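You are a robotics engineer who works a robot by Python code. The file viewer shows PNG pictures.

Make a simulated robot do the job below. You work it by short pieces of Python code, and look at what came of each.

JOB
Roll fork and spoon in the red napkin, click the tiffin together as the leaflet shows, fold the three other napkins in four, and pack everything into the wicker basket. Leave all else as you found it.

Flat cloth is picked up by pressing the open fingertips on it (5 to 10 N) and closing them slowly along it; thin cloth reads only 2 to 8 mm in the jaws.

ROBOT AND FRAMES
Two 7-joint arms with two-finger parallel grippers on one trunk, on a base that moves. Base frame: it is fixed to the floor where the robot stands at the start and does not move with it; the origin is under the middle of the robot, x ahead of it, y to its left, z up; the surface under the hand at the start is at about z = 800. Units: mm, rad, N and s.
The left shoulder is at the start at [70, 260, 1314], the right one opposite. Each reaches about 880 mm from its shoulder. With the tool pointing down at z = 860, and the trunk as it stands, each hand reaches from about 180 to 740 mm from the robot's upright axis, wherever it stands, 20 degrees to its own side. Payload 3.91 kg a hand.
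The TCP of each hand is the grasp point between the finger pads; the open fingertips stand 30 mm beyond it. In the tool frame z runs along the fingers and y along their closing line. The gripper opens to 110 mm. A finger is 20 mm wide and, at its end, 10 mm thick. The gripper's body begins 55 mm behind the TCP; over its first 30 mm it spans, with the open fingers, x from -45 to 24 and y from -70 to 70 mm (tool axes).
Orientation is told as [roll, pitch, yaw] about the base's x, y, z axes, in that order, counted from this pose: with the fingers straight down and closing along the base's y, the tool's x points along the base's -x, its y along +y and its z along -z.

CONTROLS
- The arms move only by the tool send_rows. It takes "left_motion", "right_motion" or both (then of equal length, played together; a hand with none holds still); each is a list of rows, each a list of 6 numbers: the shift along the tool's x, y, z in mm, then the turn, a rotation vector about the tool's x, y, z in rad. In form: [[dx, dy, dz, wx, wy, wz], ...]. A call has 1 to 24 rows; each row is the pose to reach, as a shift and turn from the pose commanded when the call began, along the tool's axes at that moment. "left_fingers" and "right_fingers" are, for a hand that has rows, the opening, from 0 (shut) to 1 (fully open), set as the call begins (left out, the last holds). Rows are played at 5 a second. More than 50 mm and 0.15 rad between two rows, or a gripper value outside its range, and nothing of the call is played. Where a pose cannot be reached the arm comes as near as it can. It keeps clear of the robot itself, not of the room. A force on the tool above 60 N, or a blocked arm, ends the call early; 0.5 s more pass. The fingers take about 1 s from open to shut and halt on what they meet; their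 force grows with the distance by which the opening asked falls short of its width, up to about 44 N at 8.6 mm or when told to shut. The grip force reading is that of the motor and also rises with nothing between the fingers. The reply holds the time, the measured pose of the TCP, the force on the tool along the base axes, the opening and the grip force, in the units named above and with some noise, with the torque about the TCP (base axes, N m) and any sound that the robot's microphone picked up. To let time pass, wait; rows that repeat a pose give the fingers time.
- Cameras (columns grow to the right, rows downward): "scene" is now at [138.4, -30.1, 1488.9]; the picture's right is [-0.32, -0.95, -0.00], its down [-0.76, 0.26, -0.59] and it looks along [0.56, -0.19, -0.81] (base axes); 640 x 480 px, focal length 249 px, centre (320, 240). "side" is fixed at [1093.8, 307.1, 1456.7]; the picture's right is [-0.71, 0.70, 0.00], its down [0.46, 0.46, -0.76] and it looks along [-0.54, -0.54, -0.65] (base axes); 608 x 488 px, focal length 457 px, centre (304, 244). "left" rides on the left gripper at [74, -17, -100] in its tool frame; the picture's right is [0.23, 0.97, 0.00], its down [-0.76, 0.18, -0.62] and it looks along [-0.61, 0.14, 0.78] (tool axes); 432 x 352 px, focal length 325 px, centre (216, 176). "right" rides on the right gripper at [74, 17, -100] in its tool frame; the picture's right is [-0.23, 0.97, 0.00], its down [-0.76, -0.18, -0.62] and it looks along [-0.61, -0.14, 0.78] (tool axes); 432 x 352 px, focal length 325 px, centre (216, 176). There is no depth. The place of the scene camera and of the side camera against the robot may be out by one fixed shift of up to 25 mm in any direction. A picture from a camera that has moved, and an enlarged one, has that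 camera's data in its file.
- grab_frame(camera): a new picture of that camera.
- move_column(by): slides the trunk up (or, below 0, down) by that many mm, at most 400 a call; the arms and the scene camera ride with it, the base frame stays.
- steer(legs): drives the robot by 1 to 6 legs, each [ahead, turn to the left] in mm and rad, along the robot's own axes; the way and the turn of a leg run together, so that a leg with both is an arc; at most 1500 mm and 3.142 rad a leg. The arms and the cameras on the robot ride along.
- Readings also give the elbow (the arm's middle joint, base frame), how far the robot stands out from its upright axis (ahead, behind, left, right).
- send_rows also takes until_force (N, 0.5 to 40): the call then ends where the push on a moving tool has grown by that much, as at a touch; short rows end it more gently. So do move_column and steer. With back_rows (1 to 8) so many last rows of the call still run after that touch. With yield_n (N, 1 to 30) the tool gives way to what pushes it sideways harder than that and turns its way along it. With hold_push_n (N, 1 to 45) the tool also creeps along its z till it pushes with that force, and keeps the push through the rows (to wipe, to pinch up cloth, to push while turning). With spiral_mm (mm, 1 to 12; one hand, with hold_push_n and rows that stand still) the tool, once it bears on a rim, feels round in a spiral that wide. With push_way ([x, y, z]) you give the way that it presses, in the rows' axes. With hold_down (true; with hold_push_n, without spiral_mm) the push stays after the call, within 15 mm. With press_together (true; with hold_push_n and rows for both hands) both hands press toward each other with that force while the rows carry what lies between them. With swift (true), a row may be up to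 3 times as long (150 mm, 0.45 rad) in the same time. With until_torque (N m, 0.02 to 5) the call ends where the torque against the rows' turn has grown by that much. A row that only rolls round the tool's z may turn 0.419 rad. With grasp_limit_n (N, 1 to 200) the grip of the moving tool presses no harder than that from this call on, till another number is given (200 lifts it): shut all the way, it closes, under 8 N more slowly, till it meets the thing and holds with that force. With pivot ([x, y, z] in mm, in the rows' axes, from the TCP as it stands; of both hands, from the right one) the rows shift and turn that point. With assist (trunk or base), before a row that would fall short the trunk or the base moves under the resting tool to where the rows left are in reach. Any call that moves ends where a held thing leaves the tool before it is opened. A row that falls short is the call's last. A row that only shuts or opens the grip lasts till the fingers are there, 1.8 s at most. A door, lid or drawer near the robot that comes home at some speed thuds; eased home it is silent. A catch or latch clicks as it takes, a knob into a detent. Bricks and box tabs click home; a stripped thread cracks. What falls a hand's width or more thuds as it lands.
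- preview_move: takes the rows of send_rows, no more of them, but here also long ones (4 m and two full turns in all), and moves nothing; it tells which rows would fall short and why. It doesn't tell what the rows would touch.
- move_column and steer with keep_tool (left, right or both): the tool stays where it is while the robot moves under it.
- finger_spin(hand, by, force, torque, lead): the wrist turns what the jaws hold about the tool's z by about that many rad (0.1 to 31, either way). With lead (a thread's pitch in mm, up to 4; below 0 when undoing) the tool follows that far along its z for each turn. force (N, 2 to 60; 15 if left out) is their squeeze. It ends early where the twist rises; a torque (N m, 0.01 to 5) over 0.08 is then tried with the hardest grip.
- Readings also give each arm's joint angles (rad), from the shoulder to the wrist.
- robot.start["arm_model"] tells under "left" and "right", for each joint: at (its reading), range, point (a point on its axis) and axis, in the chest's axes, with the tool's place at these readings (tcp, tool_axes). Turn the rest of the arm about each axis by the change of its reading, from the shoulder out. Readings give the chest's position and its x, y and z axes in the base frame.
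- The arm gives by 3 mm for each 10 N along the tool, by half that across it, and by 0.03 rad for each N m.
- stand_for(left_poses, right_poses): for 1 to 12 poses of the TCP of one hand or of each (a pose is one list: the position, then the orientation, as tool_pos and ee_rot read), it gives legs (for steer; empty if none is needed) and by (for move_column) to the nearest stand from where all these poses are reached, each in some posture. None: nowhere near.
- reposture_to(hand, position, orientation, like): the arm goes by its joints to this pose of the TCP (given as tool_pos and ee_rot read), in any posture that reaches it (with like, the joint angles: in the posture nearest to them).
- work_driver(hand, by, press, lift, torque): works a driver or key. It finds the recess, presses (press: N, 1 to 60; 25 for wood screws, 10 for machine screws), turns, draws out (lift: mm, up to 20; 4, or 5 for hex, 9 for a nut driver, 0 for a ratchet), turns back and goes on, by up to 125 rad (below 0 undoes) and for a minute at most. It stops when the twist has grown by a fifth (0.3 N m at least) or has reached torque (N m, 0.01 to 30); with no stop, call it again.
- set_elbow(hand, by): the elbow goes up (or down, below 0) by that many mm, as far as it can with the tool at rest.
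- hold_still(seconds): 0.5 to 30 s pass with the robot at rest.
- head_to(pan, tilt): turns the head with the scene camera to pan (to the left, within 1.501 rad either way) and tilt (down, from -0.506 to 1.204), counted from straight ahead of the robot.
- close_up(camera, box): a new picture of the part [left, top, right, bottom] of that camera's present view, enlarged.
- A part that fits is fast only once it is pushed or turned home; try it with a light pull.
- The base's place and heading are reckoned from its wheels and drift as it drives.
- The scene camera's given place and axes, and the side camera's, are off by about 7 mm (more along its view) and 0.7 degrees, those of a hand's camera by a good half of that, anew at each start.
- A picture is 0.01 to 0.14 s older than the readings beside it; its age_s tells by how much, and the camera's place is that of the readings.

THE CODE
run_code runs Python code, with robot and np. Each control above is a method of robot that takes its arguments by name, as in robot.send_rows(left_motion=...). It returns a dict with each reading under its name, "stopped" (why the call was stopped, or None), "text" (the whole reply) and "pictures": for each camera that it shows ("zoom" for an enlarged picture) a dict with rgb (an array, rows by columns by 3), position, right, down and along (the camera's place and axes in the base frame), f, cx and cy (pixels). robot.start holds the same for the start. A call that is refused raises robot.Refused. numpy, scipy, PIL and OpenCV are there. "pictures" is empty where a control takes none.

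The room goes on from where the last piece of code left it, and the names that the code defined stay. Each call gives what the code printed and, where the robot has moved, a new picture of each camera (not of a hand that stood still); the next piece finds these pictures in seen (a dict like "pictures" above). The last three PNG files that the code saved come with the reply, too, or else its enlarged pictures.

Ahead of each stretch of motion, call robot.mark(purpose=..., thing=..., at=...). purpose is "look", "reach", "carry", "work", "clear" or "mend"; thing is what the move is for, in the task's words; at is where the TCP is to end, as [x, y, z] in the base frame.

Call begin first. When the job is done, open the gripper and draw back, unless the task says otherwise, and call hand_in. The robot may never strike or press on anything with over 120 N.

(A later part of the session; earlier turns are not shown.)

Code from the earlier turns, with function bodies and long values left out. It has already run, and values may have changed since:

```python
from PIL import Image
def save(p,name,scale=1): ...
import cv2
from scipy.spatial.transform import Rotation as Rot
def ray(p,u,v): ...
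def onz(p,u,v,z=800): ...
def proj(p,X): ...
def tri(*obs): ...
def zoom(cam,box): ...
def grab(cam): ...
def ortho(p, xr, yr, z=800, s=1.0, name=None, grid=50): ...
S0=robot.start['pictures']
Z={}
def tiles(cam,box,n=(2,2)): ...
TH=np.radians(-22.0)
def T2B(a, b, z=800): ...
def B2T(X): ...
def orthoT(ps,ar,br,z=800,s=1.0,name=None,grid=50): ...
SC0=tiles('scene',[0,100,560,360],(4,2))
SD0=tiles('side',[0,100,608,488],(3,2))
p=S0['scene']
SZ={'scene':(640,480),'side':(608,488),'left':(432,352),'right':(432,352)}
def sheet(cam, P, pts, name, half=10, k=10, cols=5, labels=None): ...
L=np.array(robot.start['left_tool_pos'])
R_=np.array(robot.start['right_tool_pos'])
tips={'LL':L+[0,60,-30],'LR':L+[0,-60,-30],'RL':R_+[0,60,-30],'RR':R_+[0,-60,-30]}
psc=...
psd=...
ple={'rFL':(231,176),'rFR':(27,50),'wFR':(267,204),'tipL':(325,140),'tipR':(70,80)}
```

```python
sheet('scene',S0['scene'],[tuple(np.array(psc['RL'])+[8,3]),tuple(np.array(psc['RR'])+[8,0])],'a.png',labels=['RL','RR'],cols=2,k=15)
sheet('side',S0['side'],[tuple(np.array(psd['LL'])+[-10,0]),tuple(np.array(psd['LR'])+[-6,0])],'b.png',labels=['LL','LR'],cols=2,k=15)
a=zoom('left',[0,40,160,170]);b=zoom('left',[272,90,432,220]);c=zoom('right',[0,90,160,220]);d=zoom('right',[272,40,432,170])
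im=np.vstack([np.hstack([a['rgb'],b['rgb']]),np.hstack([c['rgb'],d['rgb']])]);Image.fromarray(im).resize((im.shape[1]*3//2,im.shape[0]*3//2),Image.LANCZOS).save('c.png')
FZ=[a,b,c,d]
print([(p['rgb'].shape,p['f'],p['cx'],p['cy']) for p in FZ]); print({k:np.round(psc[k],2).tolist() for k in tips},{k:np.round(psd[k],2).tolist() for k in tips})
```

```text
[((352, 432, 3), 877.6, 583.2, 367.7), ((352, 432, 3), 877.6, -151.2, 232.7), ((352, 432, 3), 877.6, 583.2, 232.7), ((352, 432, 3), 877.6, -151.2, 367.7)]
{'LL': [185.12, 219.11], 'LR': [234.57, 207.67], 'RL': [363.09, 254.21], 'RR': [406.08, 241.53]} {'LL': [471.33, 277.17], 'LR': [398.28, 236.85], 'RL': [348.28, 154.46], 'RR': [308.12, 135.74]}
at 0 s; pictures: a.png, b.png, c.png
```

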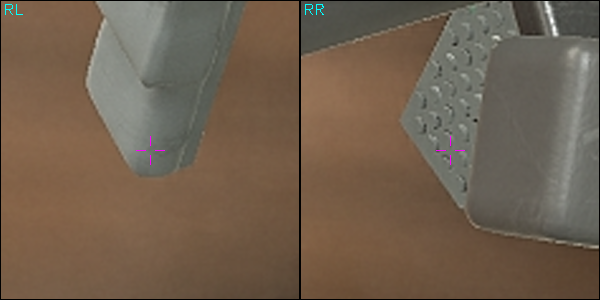

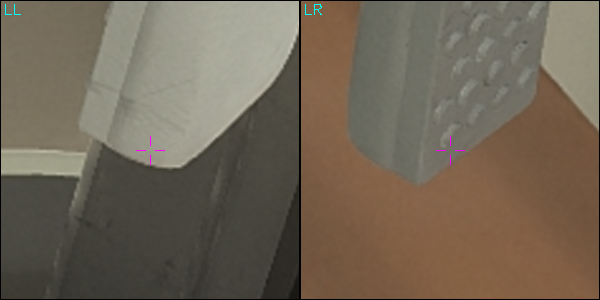

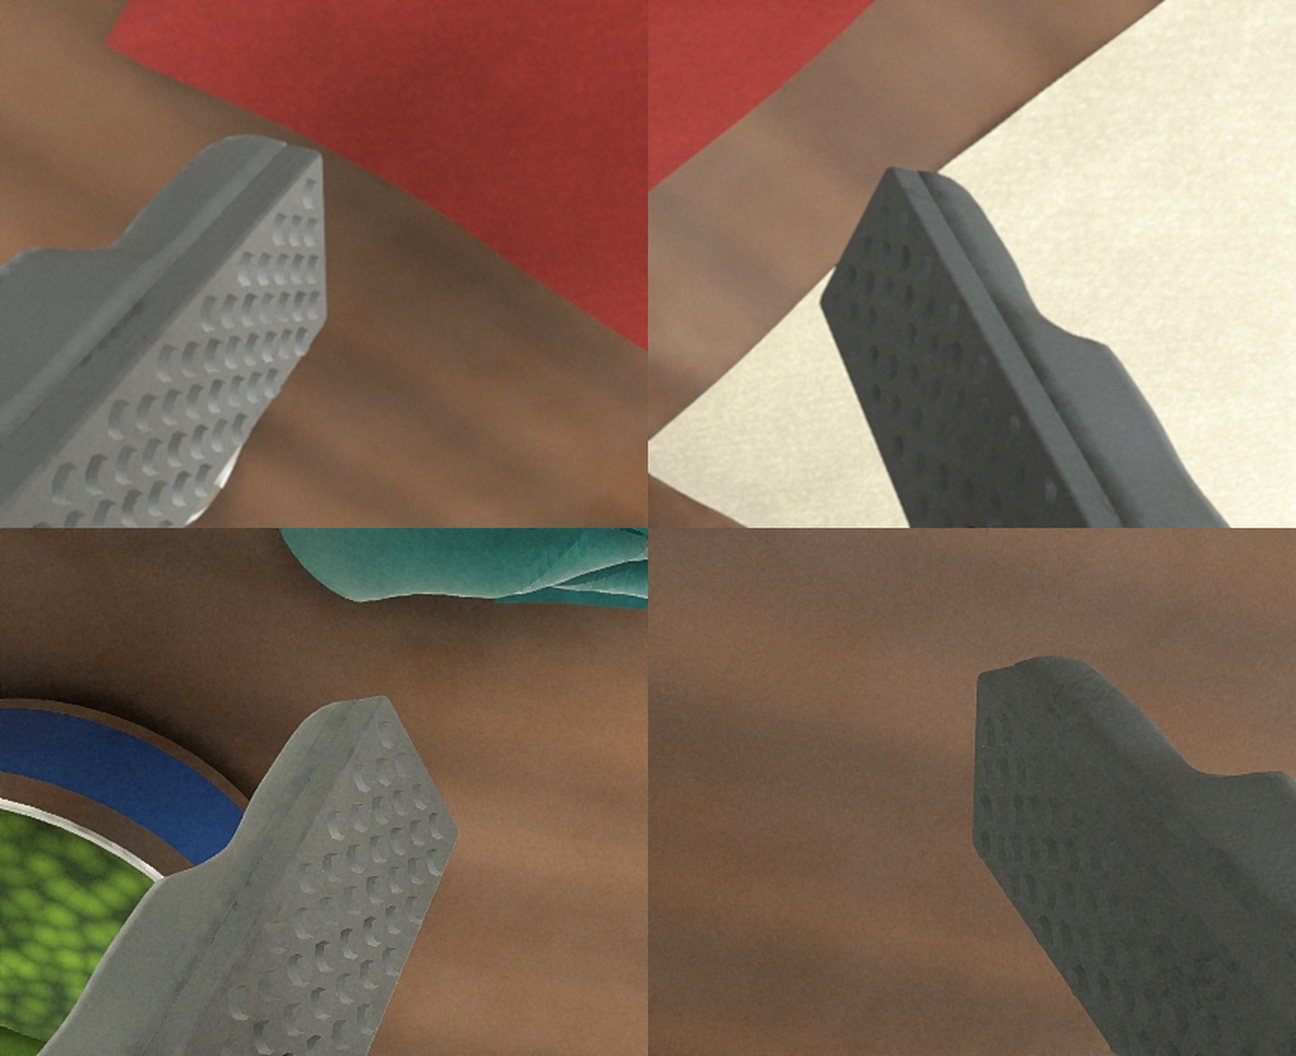

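```python
from scipy.optimize import least_squares
R0=np.diag([-1.,1,-1])
def rpy2R(r): return Rot.from_euler('xyz',r).as_matrix()@R0
def R2rpy(R): return Rot.from_matrix(R@R0.T).as_euler('xyz')
CAL={c:np.zeros(6) for c in SZ}
def fix(p,cam,x=None):
    x=CAL[cam] if x is None else x
    M=np.stack([p['right'],p['down'],p['along']],1); M2=M@Rot.from_rotvec(x[3:]).as_matrix()
    q=dict(p);q['position']=np.array(p['position'])+M@x[:3];q['right'],q['down'],q['along']=M2.T
    return q
def toolpose(p,cam):
    # tool pose implied by the told place of a hand camera
    M=np.stack([p['right'],p['down'],p['along']],1); R=M@CAMT[cam][0].T
    return np.array(p['position'])-R@CAMT[cam][1],R
CAMT={}
for c in('left','right'):
    p=S0[c];Rt=rpy2R(robot.start[c+'_ee_rot']);M=np.stack([p['right'],p['down'],p['along']],1)
    CAMT[c]=(Rt.T@M,Rt.T@(p['position']-np.array(robot.start[c+'_tool_pos'])))
    print(CAMT[c][0].round(3).tolist(),CAMT[c][1])
def toolcam(p,cam):
    q=dict(p);q['position']=CAMT[cam][1];q['right'],q['down'],q['along']=CAMT[cam][0].T;return q
OBS=[] # (cam,pic,u,v,name or xyz,sigma px)
sc={'rFL':(209,223),'rFR':(287.5,228.9),'rNL':(172.4,298.5),'rNR':(269.1,306.9),'wNR':(146.8,300.7),'wFR':(189.3,220),'tNR':(533.4,338.5),'knob':(330.7,220),'spoon':(432.4,313.5),'fork':(282.6,177.3),'leaf':(341,205.3),'teal':(372.2,269.5)}
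sd={'rFL':(365.4,457),'rFR':(298,318),'rNL':(525.5,397.2),'rNR':(429,281.2),'wNR':(564.9,432.7),'tNR':(311.9,134.2),'knob':(262.8,259),'spoon':(331,174.8),'fork':(159.3,389.8),'leaf':(212.2,271.2),'teal':(309.1,216.9)}
for k,(u,v) in sc.items(): OBS.append(('scene',S0['scene'],u,v,k,0.3))
for k,(u,v) in sd.items(): OBS.append(('side',S0['side'],u,v,k,0.4))
for k,(u,v) in {'rFL':(231.2,176.6),'rFR':(26.2,51),'wFR':(266.6,203.6)}.items(): OBS.append(('left',S0['left'],u,v,k,1.0))
def tp(P,x,y,z=30): return P+R0@np.array([x,y,z])
OBS+=[('scene',S0['scene'],185.12+2.8,219.11+3.7,tp(L,10,55),0.5),('scene',S0['scene'],185.12+3.0,219.11+0.3,tp(L,-10,55),0.6),('scene',S0['scene'],234.57+1.3,207.67+3.5,tp(L,10,-55),0.5),
 ('scene',S0['scene'],371.09+(193-150)/15,257.21+(166-150)/15,tp(R_,10,55),0.5),('scene',S0['scene'],414.08+(400-450)/15,241.53+(121-150)/15,tp(R_,-10,-55),0.5),
 ('side',S0['side'],461.33+(79-150)/15,277.17+(127-150)/15,tp(L,-10,55),0.7),('side',S0['side'],392.28+(419-450)/15,236.85+(186-150)/15,tp(L,-10,-55),0.7),('side',S0['side'],392.28+(537-450)/15,236.85+(102-150)/15,tp(L,10,-55),0.7),
 ('side',S0['side'],308.12-5.3,135.74+4,tp(R_,-10,-55),0.6),('side',S0['side'],308.12+.5,135.74+1.5,tp(R_,10,-55),0.6),('side',S0['side'],348.28-8.9,154.46+2.1,tp(R_,-10,55),0.6)]
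for cam,p,(u,v),X in [('left',FZ[0],(322,150),(10,-55,30)),('left',FZ[0],(327,318),(-10,-55,30)),('left',FZ[1],(890-648,166),(10,55,30)),('left',FZ[1],(820-648,302),(-10,55,30)),
   ('right',FZ[2],(386,695-528),(10,-55,30)),('right',FZ[2],(458,832-528),(-10,-55,30)),('right',FZ[3],(977-648,673-528),(10,55,30)),('right',FZ[3],(973-648,843-528),(-10,55,30))]:
    OBS.append((cam,toolcam(p,cam),u/1.5,v/1.5,np.array(X,float),2.0))
ONT={'rFL':1.5,'rFR':1.5,'rNL':1.5,'rNR':1.5,'wNR':1.5,'wFR':1.5,'tNR':0}
def BA(OBS,ONT,zprior=(800,10),verbose=True):
    names=sorted({o[4] for o in OBS if isinstance(o[4],str)}); cams=list(SZ)
    X0=[]
    for n in names:
        o=[o for o in OBS if isinstance(o[4],str) and o[4]==n][0]; X0.append(onz(fix(o[1],o[0]),o[2],o[3],805))
    x0=np.concatenate([np.concatenate([CAL[c] for c in cams]),[800],np.ravel(X0)])
    def res(x,det=False):
        cal={c:x[6*i:6*i+6] for i,c in enumerate(cams)}; z0=x[24]; P={n:x[25+3*i:28+3*i] for i,n in enumerate(names)}
        r=[];D=[]
        for c,p,u,v,n,s in OBS:
            X=P[n] if isinstance(n,str) else n
            e=proj(fix(p,c,cal[c]),X)-[u,v]; r+=list(e/s); D.append((c,n if isinstance(n,str) else 'fix',np.round(e,1).tolist()))
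        for n in names:
            r.append((P[n][2]-z0-ONT[n])/1.0 if n in ONT else (P[n][2]-820)/200)
        for c in cams:
            st,sr=((15,0.012) if c in('scene','side') else (4,0.007))
            r+=list(cal[c][:3]/st)+list(cal[c][3:]/sr)
        r.append((z0-zprior[0])/zprior[1])
        return (cal,z0,P,D) if det else np.array(r)
    s=least_squares(res,x0,loss='soft_l1',x_scale='jac'); cal,z0,P,D=res(s.x,True)
    if verbose:
        for c in cams: print(c,cal[c][:3],np.degrees(cal[c][3:]).round(2).tolist())
        print('z0',z0); print(D)
    return cal,z0,P
cal,z0,P=BA(OBS,ONT)
for n in P: print(n,P[n])
```

```text
[[0.228, -0.762, -0.607], [0.974, 0.18, 0.141], [0.002, -0.623, 0.782]] [ 72.7 -17.9 -99.2]
[[-0.226, -0.762, -0.607], [0.974, -0.176, -0.142], [0.001, -0.624, 0.782]] [ 73.4  18.2 -99.4]
scene [-15.2  -1.   20.8] [0.19, 0.13, 0.35]
side [  5.3   7.2 -13.5] [0.43, 0.11, 0.33]
left [4.7 1.4 3. ] [0.19, -0.02, 0.15]
right [-3.5  0.5  6.9] [-0.11, -0.04, 0.06]
z0 800.5200737730073
[('scene', 'rFL', [0.0, 0.1]), ('scene', 'rFR', [-0.1, -0.2]), ('scene', 'rNL', [-0.1, -0.1]), ('scene', 'rNR', [-0.1, 0.1]), ('scene', 'wNR', [0.0, -0.0]), ('scene', 'wFR', [0.1, -0.0]), ('scene', 'tNR', [-0.0, 0.0]), ('scene', 'knob', [-0.1, 0.2]), ('scene', 'spoon', [0.0, -0.0]), ('scene', 'fork', [0.0, -0.0]), ('scene', 'leaf', [-0.0, 0.0]), ('scene', 'teal', [0.2, -0.3]), ('side', 'rFL', [-0.1, 0.0]), ('side', 'rFR', [0.1, 0.2]), ('side', 'rNL', [-0.0, -0.1]), ('side', 'rNR', [-0.2, 0.0]), ('side', 'wNR', [0.1, 0.0]), ('side', 'tNR', [-0.0, -0.1]), ('side', 'knob', [-0.2, -0.1]), ('side', 'spoon', [0.0, 0.0]), ('side', 'fork', [0.0, 0.0]), ('side', 'leaf', [-0.0, -0.0]), ('side', 'teal', [0.4, 0.3]), ('left', 'rFL', [0.1, -0.1]), ('left', 'rFR', [-0.5, -0.7]),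 ('left', 'wFR', [0.6, 0.2]), ('scene', 'fix', [0.4, 0.1]), ('scene', 'fix', [-0.1, -2.5]), ('scene', 'fix', [-0.3, 0.4]), ('scene', 'fix', [0.3, 0.1]), ('scene', 'fix', [-0.2, 0.1]), ('side', 'fix', [-0.5, -0.2]), ('side', 'fix', [0.5, 0.3]), ('side', 'fix', [0.5, -0.0]), ('side', 'fix', [-0.1, -0.0]), ('side', 'fix', [0.2, -0.4]), ('side', 'fix', [-0.4, -0.1]), ('left', 'fix', [0.5, -1.5]), ('left', 'fix', [0.5, 2.9]), ('left', 'fix', [0.3, -1.6]), ('left', 'fix', [-1.9, 1.8]), ('right', 'fix', [-0.8, -2.3]), ('right', 'fix', [2.5, 2.0]), ('right', 'fix', [0.1, -2.0]), ('right', 'fix', [-0.9, 4.0])]
fork [ 973.  -139.2  805.4]
knob [ 666.7 -233.1  835.9]
leaf [ 745.7 -305.   806.6]
rFL [821.8 165.6 802.3]
rFR [706.6 -89.5 801.9]
rNL [566.  286.6 801.6]
rNR [449.9  30.4 802.3]
spoon [ 284.6 -389.6  803.1]
tNR [ 142.6 -600.1  800.4]
teal [ 464.3 -296.2  802.5]
wFR [859.9 230.6 802. ]
wNR [582.3 354.9 802. ]
at 0 s; pictures: none, as the robot has not moved
```

```python
CAL.update(cal); ZT=800.5
_zoom=zoom;_grab=grab
def zoomc(cam,box): return fix(_zoom(cam,box),cam)
def grabc(cam): return fix(_grab(cam),cam)
def tilesc(cam,box,n): return [fix(p,cam) for p in tiles(cam,box,n)]
def zoom_at(cam,X,rad,P=None):
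    P=P or grabc(cam); W,H=SZ[cam]
    u,v=proj(P,X); d=(np.array(X)-P['position'])@P['along']; h=max(rad*P['f']/d*1.15,H/12); w=h*W/H
    h=min(h,H/2);w=min(w,W/2)
    l=np.clip(u-w,0,W-2*w);t=np.clip(v-h,0,H-2*h)
    return zoomc(cam,[int(l),int(t),int(min(W,l+2*w+1)),int(min(H,t+2*h+1))])
def samp(p,X):
    uv=(proj(p,X)-0.5).astype(np.float32)
    return cv2.remap(np.ascontiguousarray(p['rgb']),uv[...,0],uv[...,1],cv2.INTER_CUBIC)
TH=np.radians(-23.3)
SCa=[fix(p,'scene') for p in SC0]; SDa=[fix(p,'side') for p in SD0]
orthoT(SCa,(300,1250),(-650,1400),z=802,s=0.8,name='a.png')
guess={'green':(895,75),'purple':(1050,225),'blue':(695,-320),'orange':(525,-365)}
cells=[];TZ={}
Psc=grabc('scene');Psd=grabc('side')
for k,(a,b) in guess.items():
    row=[]
    for cam,Pp in(('scene',Psc),('side',Psd)):
        z=zoom_at(cam,T2B(a,b,830),85,Pp);TZ[k,cam]=z
        orthoT(z,(a-80,a+80),(b-80,b+80),z=848,s=2.5,name='t.png',grid=20);row.append(np.array(Image.open('t.png')))
    cells.append(np.vstack(row))
import os;os.remove('t.png')
Image.fromarray(np.hstack(cells)).save('b.png')
```

```text
at 0 s; pictures: a.png, b.png
```

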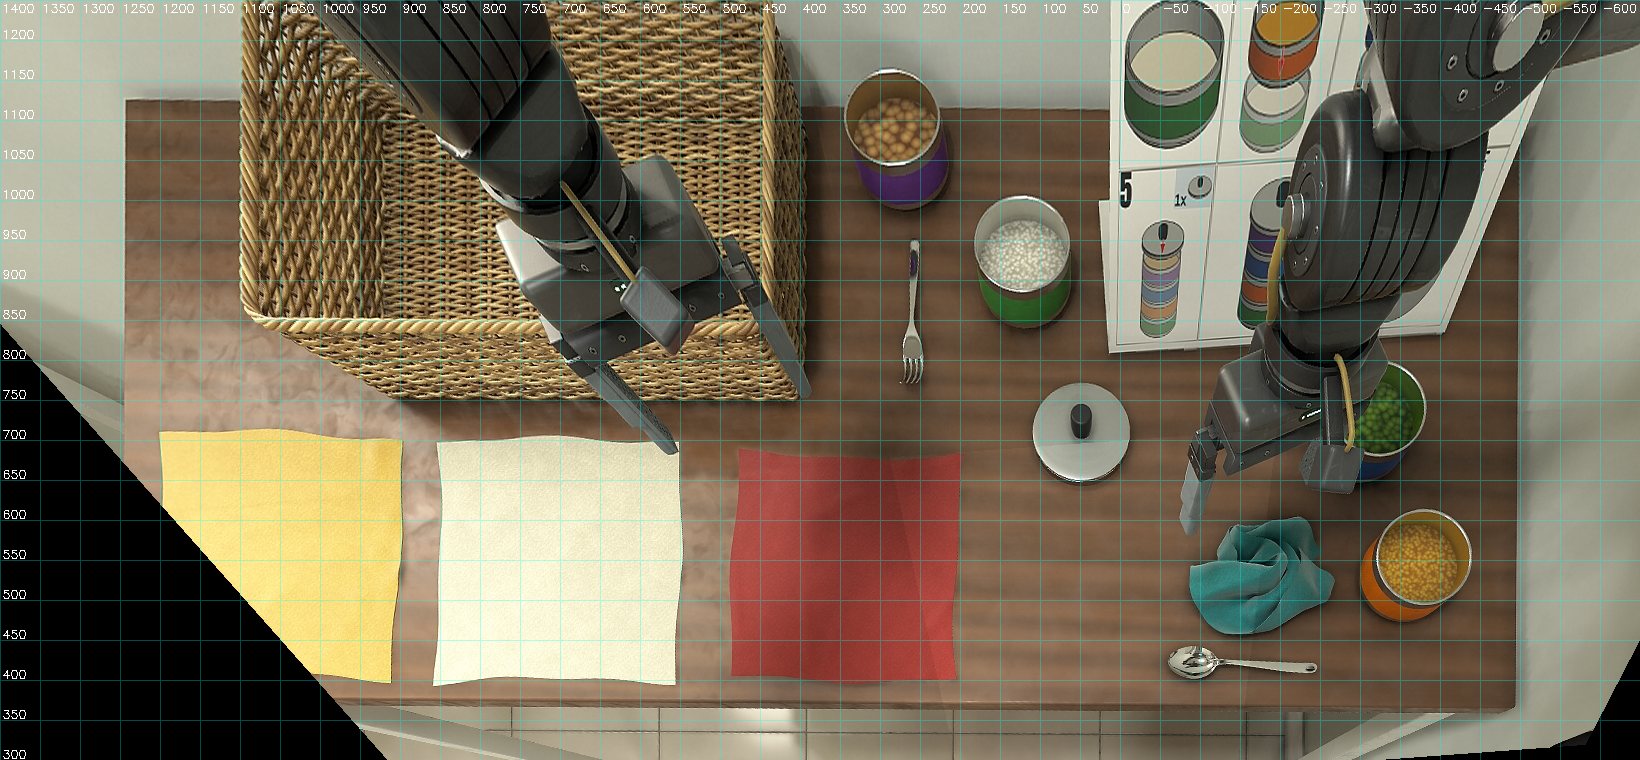

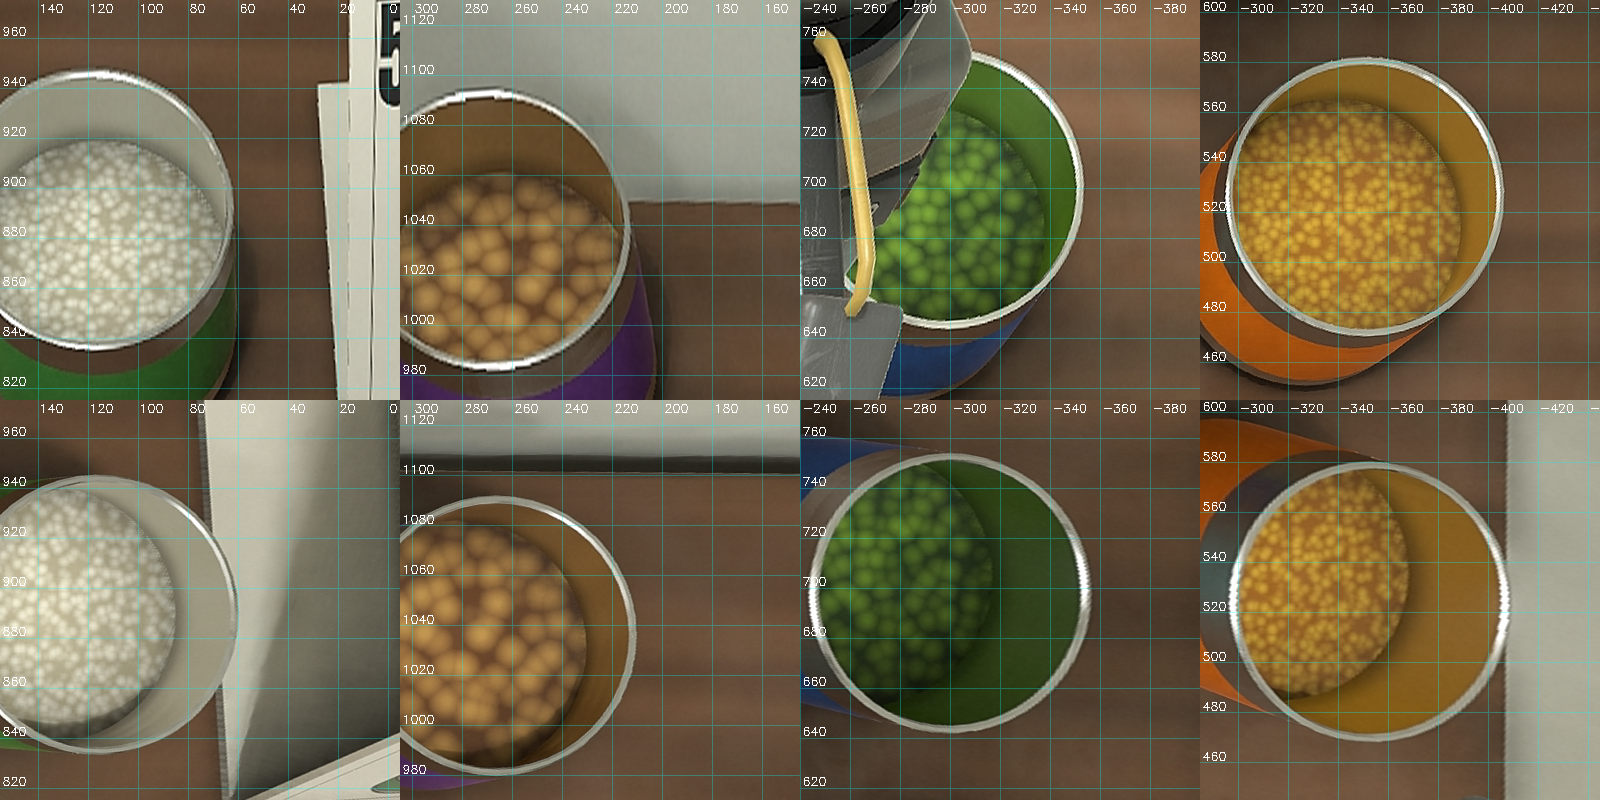

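```python
z=zoomc('side',[420,0,608,400]);im=z['rgb'].copy();print(im.shape)
def draw(im,p,pts,col=(255,0,255),closed=False):
    uv=proj(p,np.array(pts,float)); cv2.polylines(im,[np.round(uv).astype(np.int32)],closed,col,1)
P=grabc('side');im=cv2.resize(P['rgb'],None,fx=2,fy=2,interpolation=cv2.INTER_CUBIC);P2=dict(P,f=P['f']*2,cx=P['cx']*2,cy=P['cy']*2)
t=np.linspace(0,2*np.pi,60)
for zz,col in((100,(255,0,0)),(250,(0,255,0))): draw(im,P2,np.stack([280*np.cos(t),280*np.sin(t),0*t+zz],1),col)
draw(im,P2,[[0,0,200],[0,0,1300]]);draw(im,P2,[[-100,0,200],[-100,0,1300]],(0,255,255));draw(im,P2,[[100,0,200],[100,0,1300]],(255,255,0))
Image.fromarray(im).save('a.png')
z=zoomc('scene',[220,300,640,480]);save(z,'b.png',1.5)
z=zoomc('scene',[0,260,200,410]);save(z,'c.png',1.2)
```

```text
(488, 608, 3)
at 0 s; pictures: a.png, b.png, c.png
```

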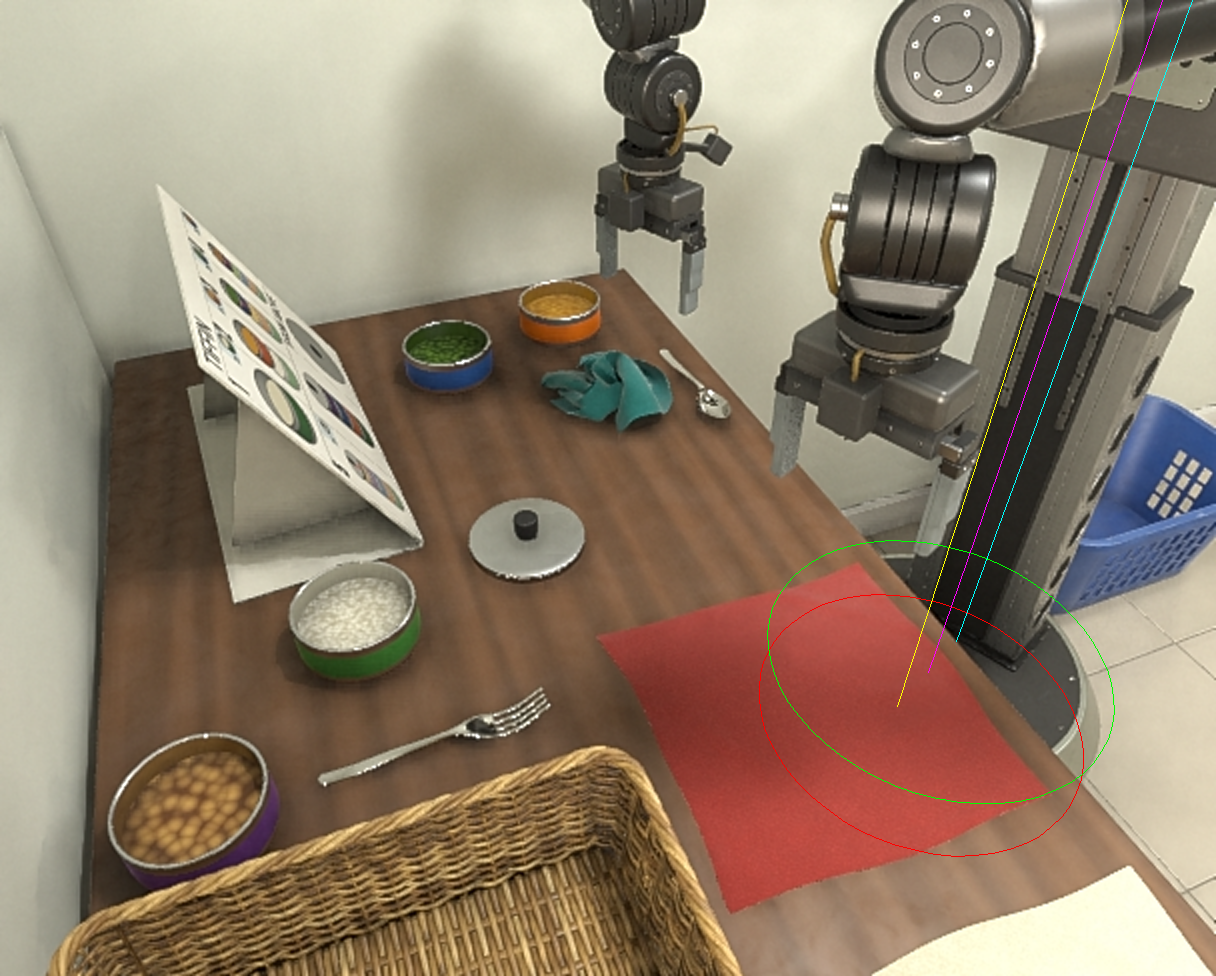

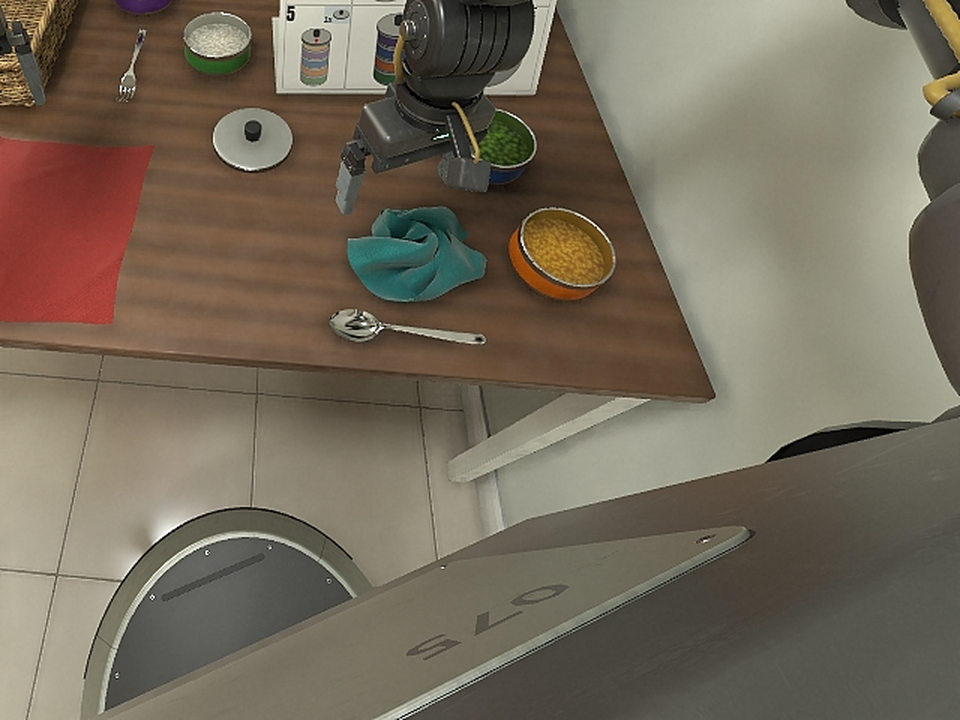

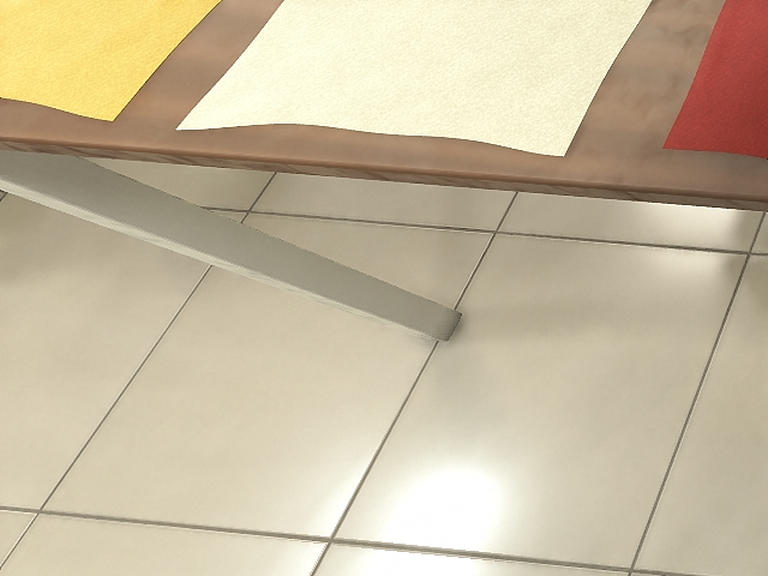

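```python
AM=robot.start['arm_model']
def FK(h,q,full=False):
    m=AM[h];R=np.eye(3);t=np.zeros(3);ax=[];pt=[]
    for i in range(7):
        a=np.array(m['axis'][i]);a=a/np.linalg.norm(a);p=np.array(m['point'][i])
        ax.append(R@a);pt.append(R@p+t)
        K=np.array([[0,-a[2],a[1]],[a[2],0,-a[0]],[-a[1],a[0],0]]);d=q[i]-m['at'][i]
        Ri=np.eye(3)+np.sin(d)*K+(1-np.cos(d))*K@K
        t=t+R@(p-Ri@p);R=R@Ri
    P=R@np.array(m['tcp'])+t;Rt=R@np.array(m['tool_axes']).T
    return (P,Rt,np.array(ax),np.array(pt)) if full else (P,Rt)
def IK(h,P,R,q0,it=80,mar=0.03):
    rg=np.array(AM[h]['range']);lo=rg[:,0]+mar;hi=rg[:,1]-mar;q=np.clip(np.array(q0,float),lo,hi)
    for k in range(it):
        p,r,ax,pt=FK(h,q,True)
        e=np.concatenate([(P-p)/300,Rot.from_matrix(R@r.T).as_rotvec()])
        if np.linalg.norm(e)<1e-3: break
        J=np.vstack([np.cross(ax,p-pt).T/300,ax.T]);free=np.ones(7,bool)
        for _ in range(3):
            Jf=J*free;dq=Jf.T@np.linalg.solve(Jf@Jf.T+1e-3*np.eye(6),e)
            bad=((q<=lo+1e-6)&(dq<0))|((q>=hi-1e-6)&(dq>0))
            if not bad.any():break
            free&=~bad
        dq*=min(1,0.3/max(1e-9,np.abs(dq).max()));q=np.clip(q+dq,lo,hi)
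    return q,np.linalg.norm(e[:3])*300,np.linalg.norm(e[3:]),pt
def Rz(a): return Rot.from_euler('z',a).as_matrix()
def RT(yaw,pitch=0,roll=0):
    # tool orientation in table axes (deg): yaw 0 = camera on near side; pitch>0 = fingers point into the table's depth (+a); roll>0 = fingers point left (+b)
    return Rot.from_euler('x',roll,degrees=True).as_matrix()@Rot.from_euler('y',-pitch,degrees=True).as_matrix()@Rz(np.radians(yaw))@R0
def reach(h,stand,PT,Rt,q0=None,tries=6):
    a,b,hd,zc=stand;M=Rz(np.radians(hd)).T
    P=M@(np.array(PT,float)-[a,b,zc]);R=M@Rt
    rng=np.random.default_rng(0);best=None
    q00=np.array(AM[h]['at']) if q0 is None else np.array(q0)
    for k in range(tries):
        qq=q00.copy()
        if k: qq=qq+rng.normal(0,0.4,7);qq[6]=rng.uniform(-2.5,3)
        q,ep,er,pt=IK(h,P,R,qq)
        if best is None or ep+300*er<best[1]+300*best[2]: best=(q,ep,er,pt)
        if ep<1 and er<0.01: break
    q,ep,er,pt=best
    return q,round(ep,1),round(er,3),M.T@pt[3]+[a,b,zc]
np.set_printoptions(precision=2)
for zc in(1314,1200):
  st=(130,345,0,zc);print(zc)
  for nm,h,P_,R_t in[('fork','left',(850,259,831),RT(0)),('fork','right',(850,259,831),RT(0)),('fork','right',(850,259,831),RT(180)),
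   ('nearL','left',(400,450,825),RT(0,35)),('nearR','right',(400,240,825),RT(0,35)),('overL','left',(540,450,850),RT(0,-40)),('overR','right',(540,240,850),RT(0,-40)),
   ('farL','left',(675,450,831),RT(0,0)),('farR','right',(675,240,831),RT(0,0)),('endL','left',(380,450,825),RT(0,60)),('endR','right',(380,240,825),RT(0,60)),
   ('clampL','left',(490,420,831),RT(-90,0)),('clampR','right',(490,270,831),RT(90,0)),('rollL','left',(490,420,860),RT(-90,-45)),('rollR','right',(490,270,860),RT(90,-45))]:
    print(nm,h,*reach(h,st,P_,R_t))
np.set_printoptions(precision=1)
Psc=grabc('scene');Psd=grabc('side')
print('wall',[B2T(onz(Psc,u,v,0)) for u,v in[(220+462/2.286,300+385/2.286),(220+480/2.286,300+525/2.286)]])
orthoT(SCa,(650,1200),(300,1100),z=915,s=1.2,name='a.png');orthoT(SDa,(650,1200),(300,700),z=915,s=1.2,name='b.png');
```

```text
1314
fork left [ 1.27 -0.37 -2.54  0.26 -0.66  0.65  2.74] 93.2 0.209 [ 535.17  451.53 1224.89]
fork right [ 1.21 -0.29 -2.54  0.06 -0.85  0.83  2.5 ] 57.3 0.136 [ 547.52  181.79 1196.6 ]
fork right [ 0.97 -0.33 -0.05  0.36  0.4  -1.32  2.97] 64.3 0.095 [ 534.9   208.52 1185.51]
nearL left [ 0.24  0.39 -1.27  2.16 -1.17 -1.84  2.45] 0.0 0.0 [294.17 722.92 965.7 ]
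nearR right [ 0.94  0.23 -2.42  2.18  0.23 -1.79  2.17] 0.1 0.0 [ 486.19   18.28 1074.05]
overL left [ 1.31  0.01 -2.12  1.07 -1.31  0.64  2.59] 0.0 0.0 [ 561.3   584.44 1200.27]
overR right [ 1.26  0.03 -1.99  1.01 -1.44  0.54  2.51] 0.0 0.0 [ 556.29  103.79 1185.07]
farL left [ 1.38  0.1  -2.1   1.21 -0.99  0.    2.73] 0.0 0.0 [ 568.71  615.63 1225.4 ]
farR right [ 1.27  0.14 -1.85  1.15 -1.16 -0.15  2.59] 0.0 0.0 [ 559.12   61.47 1194.01]
endL left [-0.54  0.17 -1.    1.98  1.03 -0.2  -0.17] 0.0 0.0 [ 21.87 644.92 981.01]
endR right [-0.27  0.28 -1.4   1.94  1.44 -0.31 -0.1 ] 0.0 0.0 [104.5   11.56 953.97]
clampL left [ 1.43  0.02 -2.29  1.87 -0.91 -0.34  1.79] 0.0 0.0 [ 571.56  589.48 1239.16]
clampR right [ 1.21  0.16 -1.94  1.83 -1.25 -0.45  1.67] 0.0 0.0 [ 549.64   54.54 1170.  ]
rollL left [ 1.4  -0.03 -2.32  1.32 -0.96  0.78  1.36] 0.0 0.0 [ 568.41  569.91 1230.79]
rollR right [ 1.28  0.02 -2.05  1.22 -1.3   0.63  1.16] 0.1 0.0 [ 558.86  106.53 1192.87]
1200
fork left [ 1.55 -0.37 -2.54  0.54 -0.7   0.69  2.91] 66.6 0.178 [ 545.24  451.54 1166.89]
fork right [ 1.58 -0.17 -2.54  0.65 -0.74  0.75  2.77] 34.0 0.089 [ 558.27  195.47 1141.98]
fork right [ 1.25 -0.32  0.01  0.11  0.45 -1.35  2.97] 20.7 0.033 [ 535.28  202.31 1066.78]
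nearL left [-0.14  0.17 -0.7   2.48 -1.04 -1.98  1.64] 11.3 0.0 [170.88 650.66 824.26]
nearR right [ 1.18  0.12 -2.54  2.48  0.56 -1.98  2.04] 12.5 0.029 [ 539.39   58.29 1032.63]
overL left [ 1.5   0.14 -1.95  1.4  -1.41  0.66  2.77] 0.1 0.001 [ 576.65  628.67 1161.3 ]
overR right [ 1.49  0.14 -1.93  1.39 -1.44  0.64  2.76] 0.0 0.0 [ 576.17   60.71 1157.23]
farL left [ 1.58  0.17 -2.    1.46 -1.15  0.06  2.87] 0.1 0.0 [ 577.47  642.25 1191.81]
farR right [ 1.47  0.21 -1.78  1.41 -1.33 -0.06  2.78] 0.0 0.0 [ 573.87   37.5  1156.55]
endL left [-1.03 -0.36 -0.45  2.38  0.24 -0.32 -0.6 ] 0.0 0.0 [-84.6  459.32 995.15]
endR right [-0.97 -0.26 -0.55  2.38  0.41 -0.31 -0.61] 0.0 0.0 [-83.35 199.64 974.51]
clampL left [ 1.66  0.06 -2.12  2.12 -1.05 -0.2   1.99] 0.2 0.001 [ 579.01  601.03 1215.94]
clampR right [ 1.43  0.15 -1.82  2.11 -1.41 -0.25  1.95] 0.1 0.0 [ 573.54   56.75 1140.11]
rollL left [ 1.6   0.08 -2.14  1.6  -1.06  0.8   1.49] 0.0 0.0 [ 579.31  609.33 1195.73]
rollR right [ 1.47  0.13 -1.89  1.54 -1.37  0.68  1.37] 0.2 0.001 [ 575.71   66.99 1150.64]
wall [array([  25. , -412.2,    0. ]), array([-154.9, -412.9,    0. ])]
at 0 s; pictures: a.png, b.png
```

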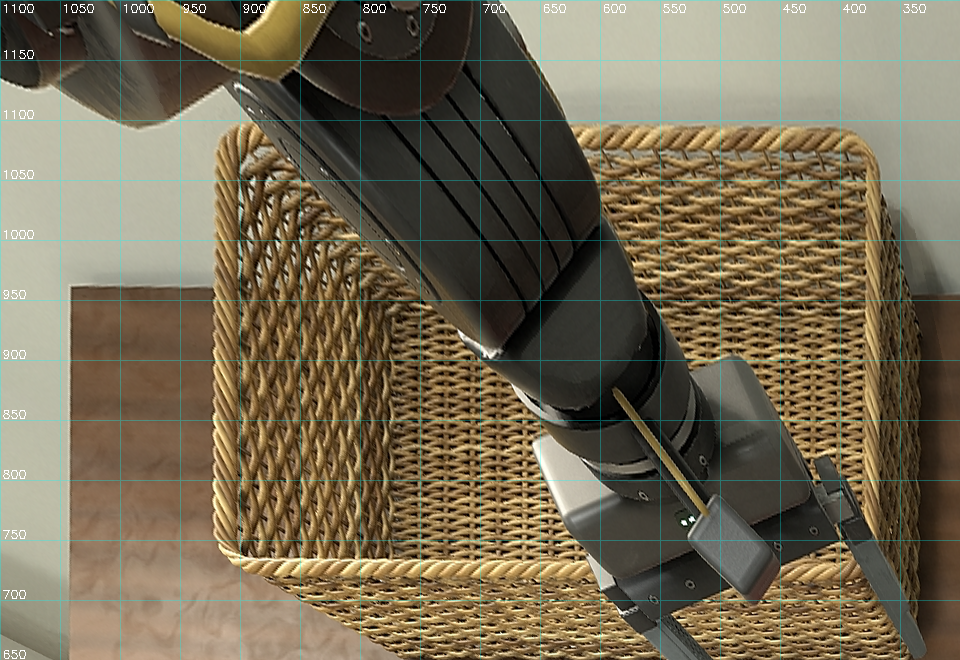

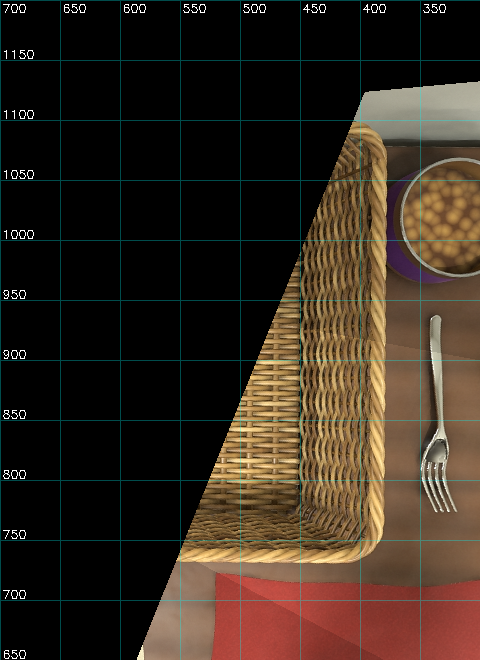

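```python
LAST=dict(robot.start)
def meas(h,r=None):
    r=r or LAST; return np.array(r[h+'_tool_pos'],float),rpy2R(r[h+'_ee_rot'])
CMD={h:meas(h) for h in('left','right')}
def rel(ref,P,R):
    p0,r0=ref; return [float(x) for x in np.concatenate([r0.T@(np.array(P,float)-p0),Rot.from_matrix(r0.T@R).as_rotvec()])]
def prev_stand(h,stand,poses):
    # poses in table axes; as if the robot stood at stand=(a,b,heading deg,chest z)
    a,b,hd,zc=stand;M=Rz(np.radians(hd)).T
    cp=np.array(LAST['chest position']);CA=np.array(LAST['chest axes']).T
    rows=[rel(CMD[h],CA@(M@(np.array(P,float)-[a,b,zc]))+cp,CA@M@R) for P,R in poses]
    return robot.preview_move(**{h+'_motion':rows})
r=prev_stand('left',(100,345,0,1314),[((560,450,950),RT(0,0)),((675,450,831),RT(0,0)),((600,450,930),RT(0,15)),((480,450,900),RT(0,35)),((380,450,830),RT(0,60))])
print(r)
```

```text
{'stopped': None, 'text': 'left hand would fall short: row 1, 3, 4, 5 (row 1: joint 5, 7 at its end (1 is at the shoulder); short by 26.0 mm and 0.0 rad; another posture of the arm reaches the last pose; with assist the robot looks for a place from which the rows are in reach)', 'left hand would fall short': 'row 1, 3, 4, 5 (row 1: joint 5, 7 at its end (1 is at the shoulder); short by 26.0 mm and 0.0 rad; another posture of the arm reaches the last pose; with assist the robot looks for a place from which the rows are in reach)', 'pictures': {}}
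at 0 s; pictures: scene, side
```

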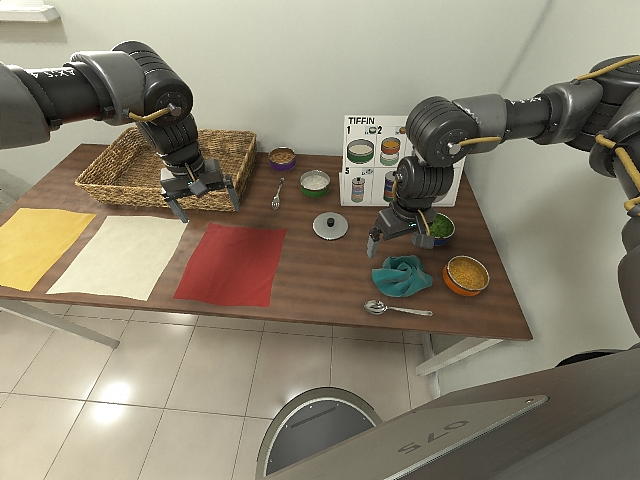

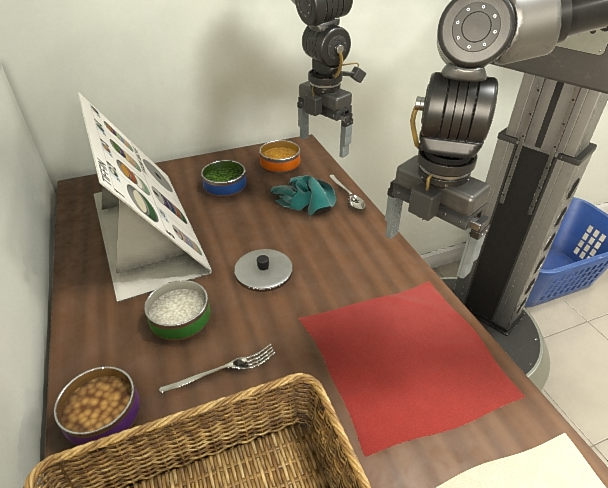

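```python
from scipy.spatial.transform import Slerp
RG=np.array(AM['left']['range'])
def margin(q): return float(np.min(np.minimum(q-RG[:,0],RG[:,1]-q)))
def nullstep(h,q,g=0.06):
    p,r,ax,pt=FK(h,q,True);J=np.vstack([np.cross(ax,p-pt).T/300,ax.T]);n=np.linalg.svd(J)[2][-1]
    gr=1/(q-RG[:,0]+0.05)**2-1/(RG[:,1]-q+0.05)**2
    return q+n*np.clip(0.05*(n@gr),-g,g)
def dens(poses,ds=25,dr=0.1):
    out=[poses[0]]
    for (p0,r0),(p1,r1) in zip(poses[:-1],poses[1:]):
        p0=np.array(p0,float);p1=np.array(p1,float);w=Rot.from_matrix(r0.T@r1).as_rotvec()
        n=max(1,int(np.ceil(max(np.linalg.norm(p1-p0)/ds,np.linalg.norm(w)/dr))))
        out+=[(p0+(p1-p0)*k/n,r0@Rot.from_rotvec(w*k/n).as_matrix()) for k in range(1,n+1)]
    return out
def track(h,stand,poses,q0,avoid=True):
    a,b,hd,zc=stand;M=Rz(np.radians(hd)).T;q=np.array(q0,float);worst=0;mm=9;Q=[];E=[]
    for P,R in dens(poses):
        if avoid:q=nullstep(h,q)
        q,ep,er,pt=IK(h,M@(np.array(P,float)-[a,b,zc]),M@R,q,it=25,mar=0.02)
        worst=max(worst,ep+300*er);mm=min(mm,margin(q));Q.append(q);E.append(M.T@pt[3]+[a,b,zc])
    return round(worst,1),round(mm,2),np.array(Q),np.array(E)
def postures(h,stand,P,R,n=40):
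    a,b,hd,zc=stand;M=Rz(np.radians(hd)).T;rng=np.random.default_rng(1);S=[]
    Pl=M@(np.array(P,float)-[a,b,zc]);Rl=M@R
    for k in range(n):
        q=np.array([rng.uniform(-.5,1.8),rng.uniform(-.2,1),rng.uniform(-2.4,.6),rng.uniform(.5,2.2),rng.uniform(-1.3,1.3),rng.uniform(-1.7,1.2),rng.uniform(-2.8,2.8)])
        q,ep,er,pt=IK(h,Pl,Rl,q,it=40)
        if ep<1 and er<.01:
            for _ in range(15): q,ep,er,pt=IK(h,Pl,Rl,nullstep(h,q,0.1),it=10)
            if ep<1 and all(np.abs(q-s).max()>0.35 for s in S):S.append(q)
    return S
np.set_printoptions(precision=2)
path=[((690,460,831),RT(0,0)),((620,460,930),RT(0,15)),((500,460,910),RT(0,35)),((400,460,830),RT(0,60))]
for zc in(1314,1400):
  for a in(50,100,150):
    st=(a,345,0,zc)
    for q in postures('left',st,*path[0],n=25):
        w,m,Q,E=track('left',st,path,q);print(zc,a,w,m,Q[0],Q[-1],E[0].round(),E[-1].round())
```

```text
1314 50 49.9 0.02 [ 1.29 -0.17 -2.35  0.4  -0.96  0.5   2.42] [ 0.86  0.24 -2.16  1.96 -0.8  -1.99  2.93] [ 468.  518. 1191.] [ 390.  672. 1056.]
1314 50 0.3 0.02 [ 0.85 -0.09 -0.21  0.62 -0.75 -1.42  0.95] [ 0.85  0.24 -2.16  1.96 -0.8  -1.99  2.93] [ 422.  564. 1088.] [ 390.  672. 1056.]
1314 50 0.3 0.04 [ 0.73 -0.18 -0.2   0.8   0.15 -1.55  0.12] [ 0.95  0.18 -2.34  1.98 -0.53 -1.96  2.84] [ 390.  530. 1058.] [ 413.  652. 1078.]
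1314 50 0.3 0.04 [ 0.74 -0.15 -0.17  0.8  -0.19 -1.55  0.42] [ 0.95  0.19 -2.33  1.98 -0.55 -1.96  2.85] [ 394.  543. 1058.] [ 412.  653. 1077.]
1314 100 78.3 0.02 [ 1.28  0.07 -1.89  0.88 -1.13 -0.01  2.43] [ 0.98  0.08 -2.55  2.01 -0.24 -1.99  2.76] [ 531.  601. 1198.] [ 469.  618. 1081.]
1314 100 30.7 0.02 [ 0.58 -0.16 -0.36  1.08  0.56 -1.69 -0.17] [ 0.98  0.08 -2.55  2.01 -0.24 -1.99  2.76] [ 397.  534. 1018.] [ 469.  618. 1081.]
1314 100 30.7 0.02 [ 0.55 -0.15 -0.28  1.13  0.17 -1.7   0.14] [ 0.98  0.08 -2.55  2.01 -0.24 -1.99  2.76] [ 391.  542. 1012.] [ 469.  618. 1081.]
1314 100 30.7 0.02 [ 0.59 -0.14 -0.08  1.06 -0.65 -1.69  0.79] [ 0.98  0.08 -2.55  2.01 -0.24 -1.99  2.76] [ 404.  550. 1021.] [ 469.  618. 1081.]
1314 150 96.9 0.02 [ 1.28  0.17 -1.86  1.2  -1.15 -0.15  2.61] [ 0.91  0.08 -2.55  2.02 -0.27 -1.99  2.79] [ 579.  640. 1196.] [ 504.  617. 1063.]
1314 150 71.6 0.02 [ 0.43 -0.09 -0.43  1.35  0.46 -1.8  -0.02] [ 0.91  0.08 -2.55  2.02 -0.27 -1.99  2.79] [403. 558. 985.] [ 504.  617. 1063.]
1314 150 71.6 0.02 [ 0.4  -0.13 -0.23  1.37 -0.13 -1.8   0.39] [ 0.91  0.08 -2.55  2.02 -0.27 -1.99  2.79] [395. 548. 982.] [ 504.  617. 1063.]
1400 100 8.7 0.02 [ 1.12 -0.14 -2.21  0.41 -0.91  0.28  2.37] [ 0.81  0.03 -2.55  1.7  -0.45 -1.92  2.98] [ 496.  527. 1223.] [ 425.  599. 1119.]
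1400 100 5.9 0.02 [ 0.73 -0.05 -0.4   0.6  -0.72 -1.22  1.02] [ 0.81  0.03 -2.55  1.7  -0.45 -1.92  2.98] [ 442.  574. 1137.] [ 425.  599. 1119.]
1400 100 5.9 0.02 [ 0.59 -0.15 -0.23  0.79 -0.02 -1.39  0.29] [ 0.81  0.03 -2.55  1.7  -0.45 -1.92  2.98] [ 402.  541. 1107.] [ 425.  599. 1119.]
1400 100 5.9 0.02 [ 0.64 -0.09 -0.28  0.73 -0.42 -1.35  0.69] [ 0.81  0.03 -2.55  1.7  -0.45 -1.92  2.98] [ 417.  562. 1115.] [ 425.  599. 1119.]
1400 150 27.7 0.02 [ 1.04  0.09 -1.66  0.83 -1.1  -0.29  2.26] [ 0.72  0.02 -2.55  1.71 -0.45 -1.99  2.98] [ 545.  610. 1205.] [ 451.  597. 1099.]
1400 150 16.2 0.02 [ 0.41 -0.15 -0.29  1.08  0.24 -1.51  0.09] [ 0.72  0.02 -2.55  1.71 -0.45 -1.99  2.98] [ 395.  541. 1070.] [ 451.  597. 1099.]
1400 150 16.2 0.02 [ 0.55 -0.02 -0.32  0.93 -0.91 -1.38  1.19] [ 0.72  0.02 -2.55  1.71 -0.45 -1.99  2.98] [ 441.  587. 1092.] [ 451.  597. 1099.]
1400 150 16.2 0.02 [ 0.44 -0.08 -0.24  1.05 -0.46 -1.5   0.71] [ 0.72  0.02 -2.55  1.71 -0.45 -1.99  2.98] [ 409.  567. 1073.] [ 451.  597. 1099.]
1400 150 27.7 0.02 [ 0.91  0.1  -1.26  0.77 -1.19 -0.59  2.02] [ 0.72  0.02 -2.55  1.71 -0.45 -1.99  2.98] [ 525.  613. 1174.] [ 451.  597. 1099.]
at 0 s; pictures: none, as the robot has not moved
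```

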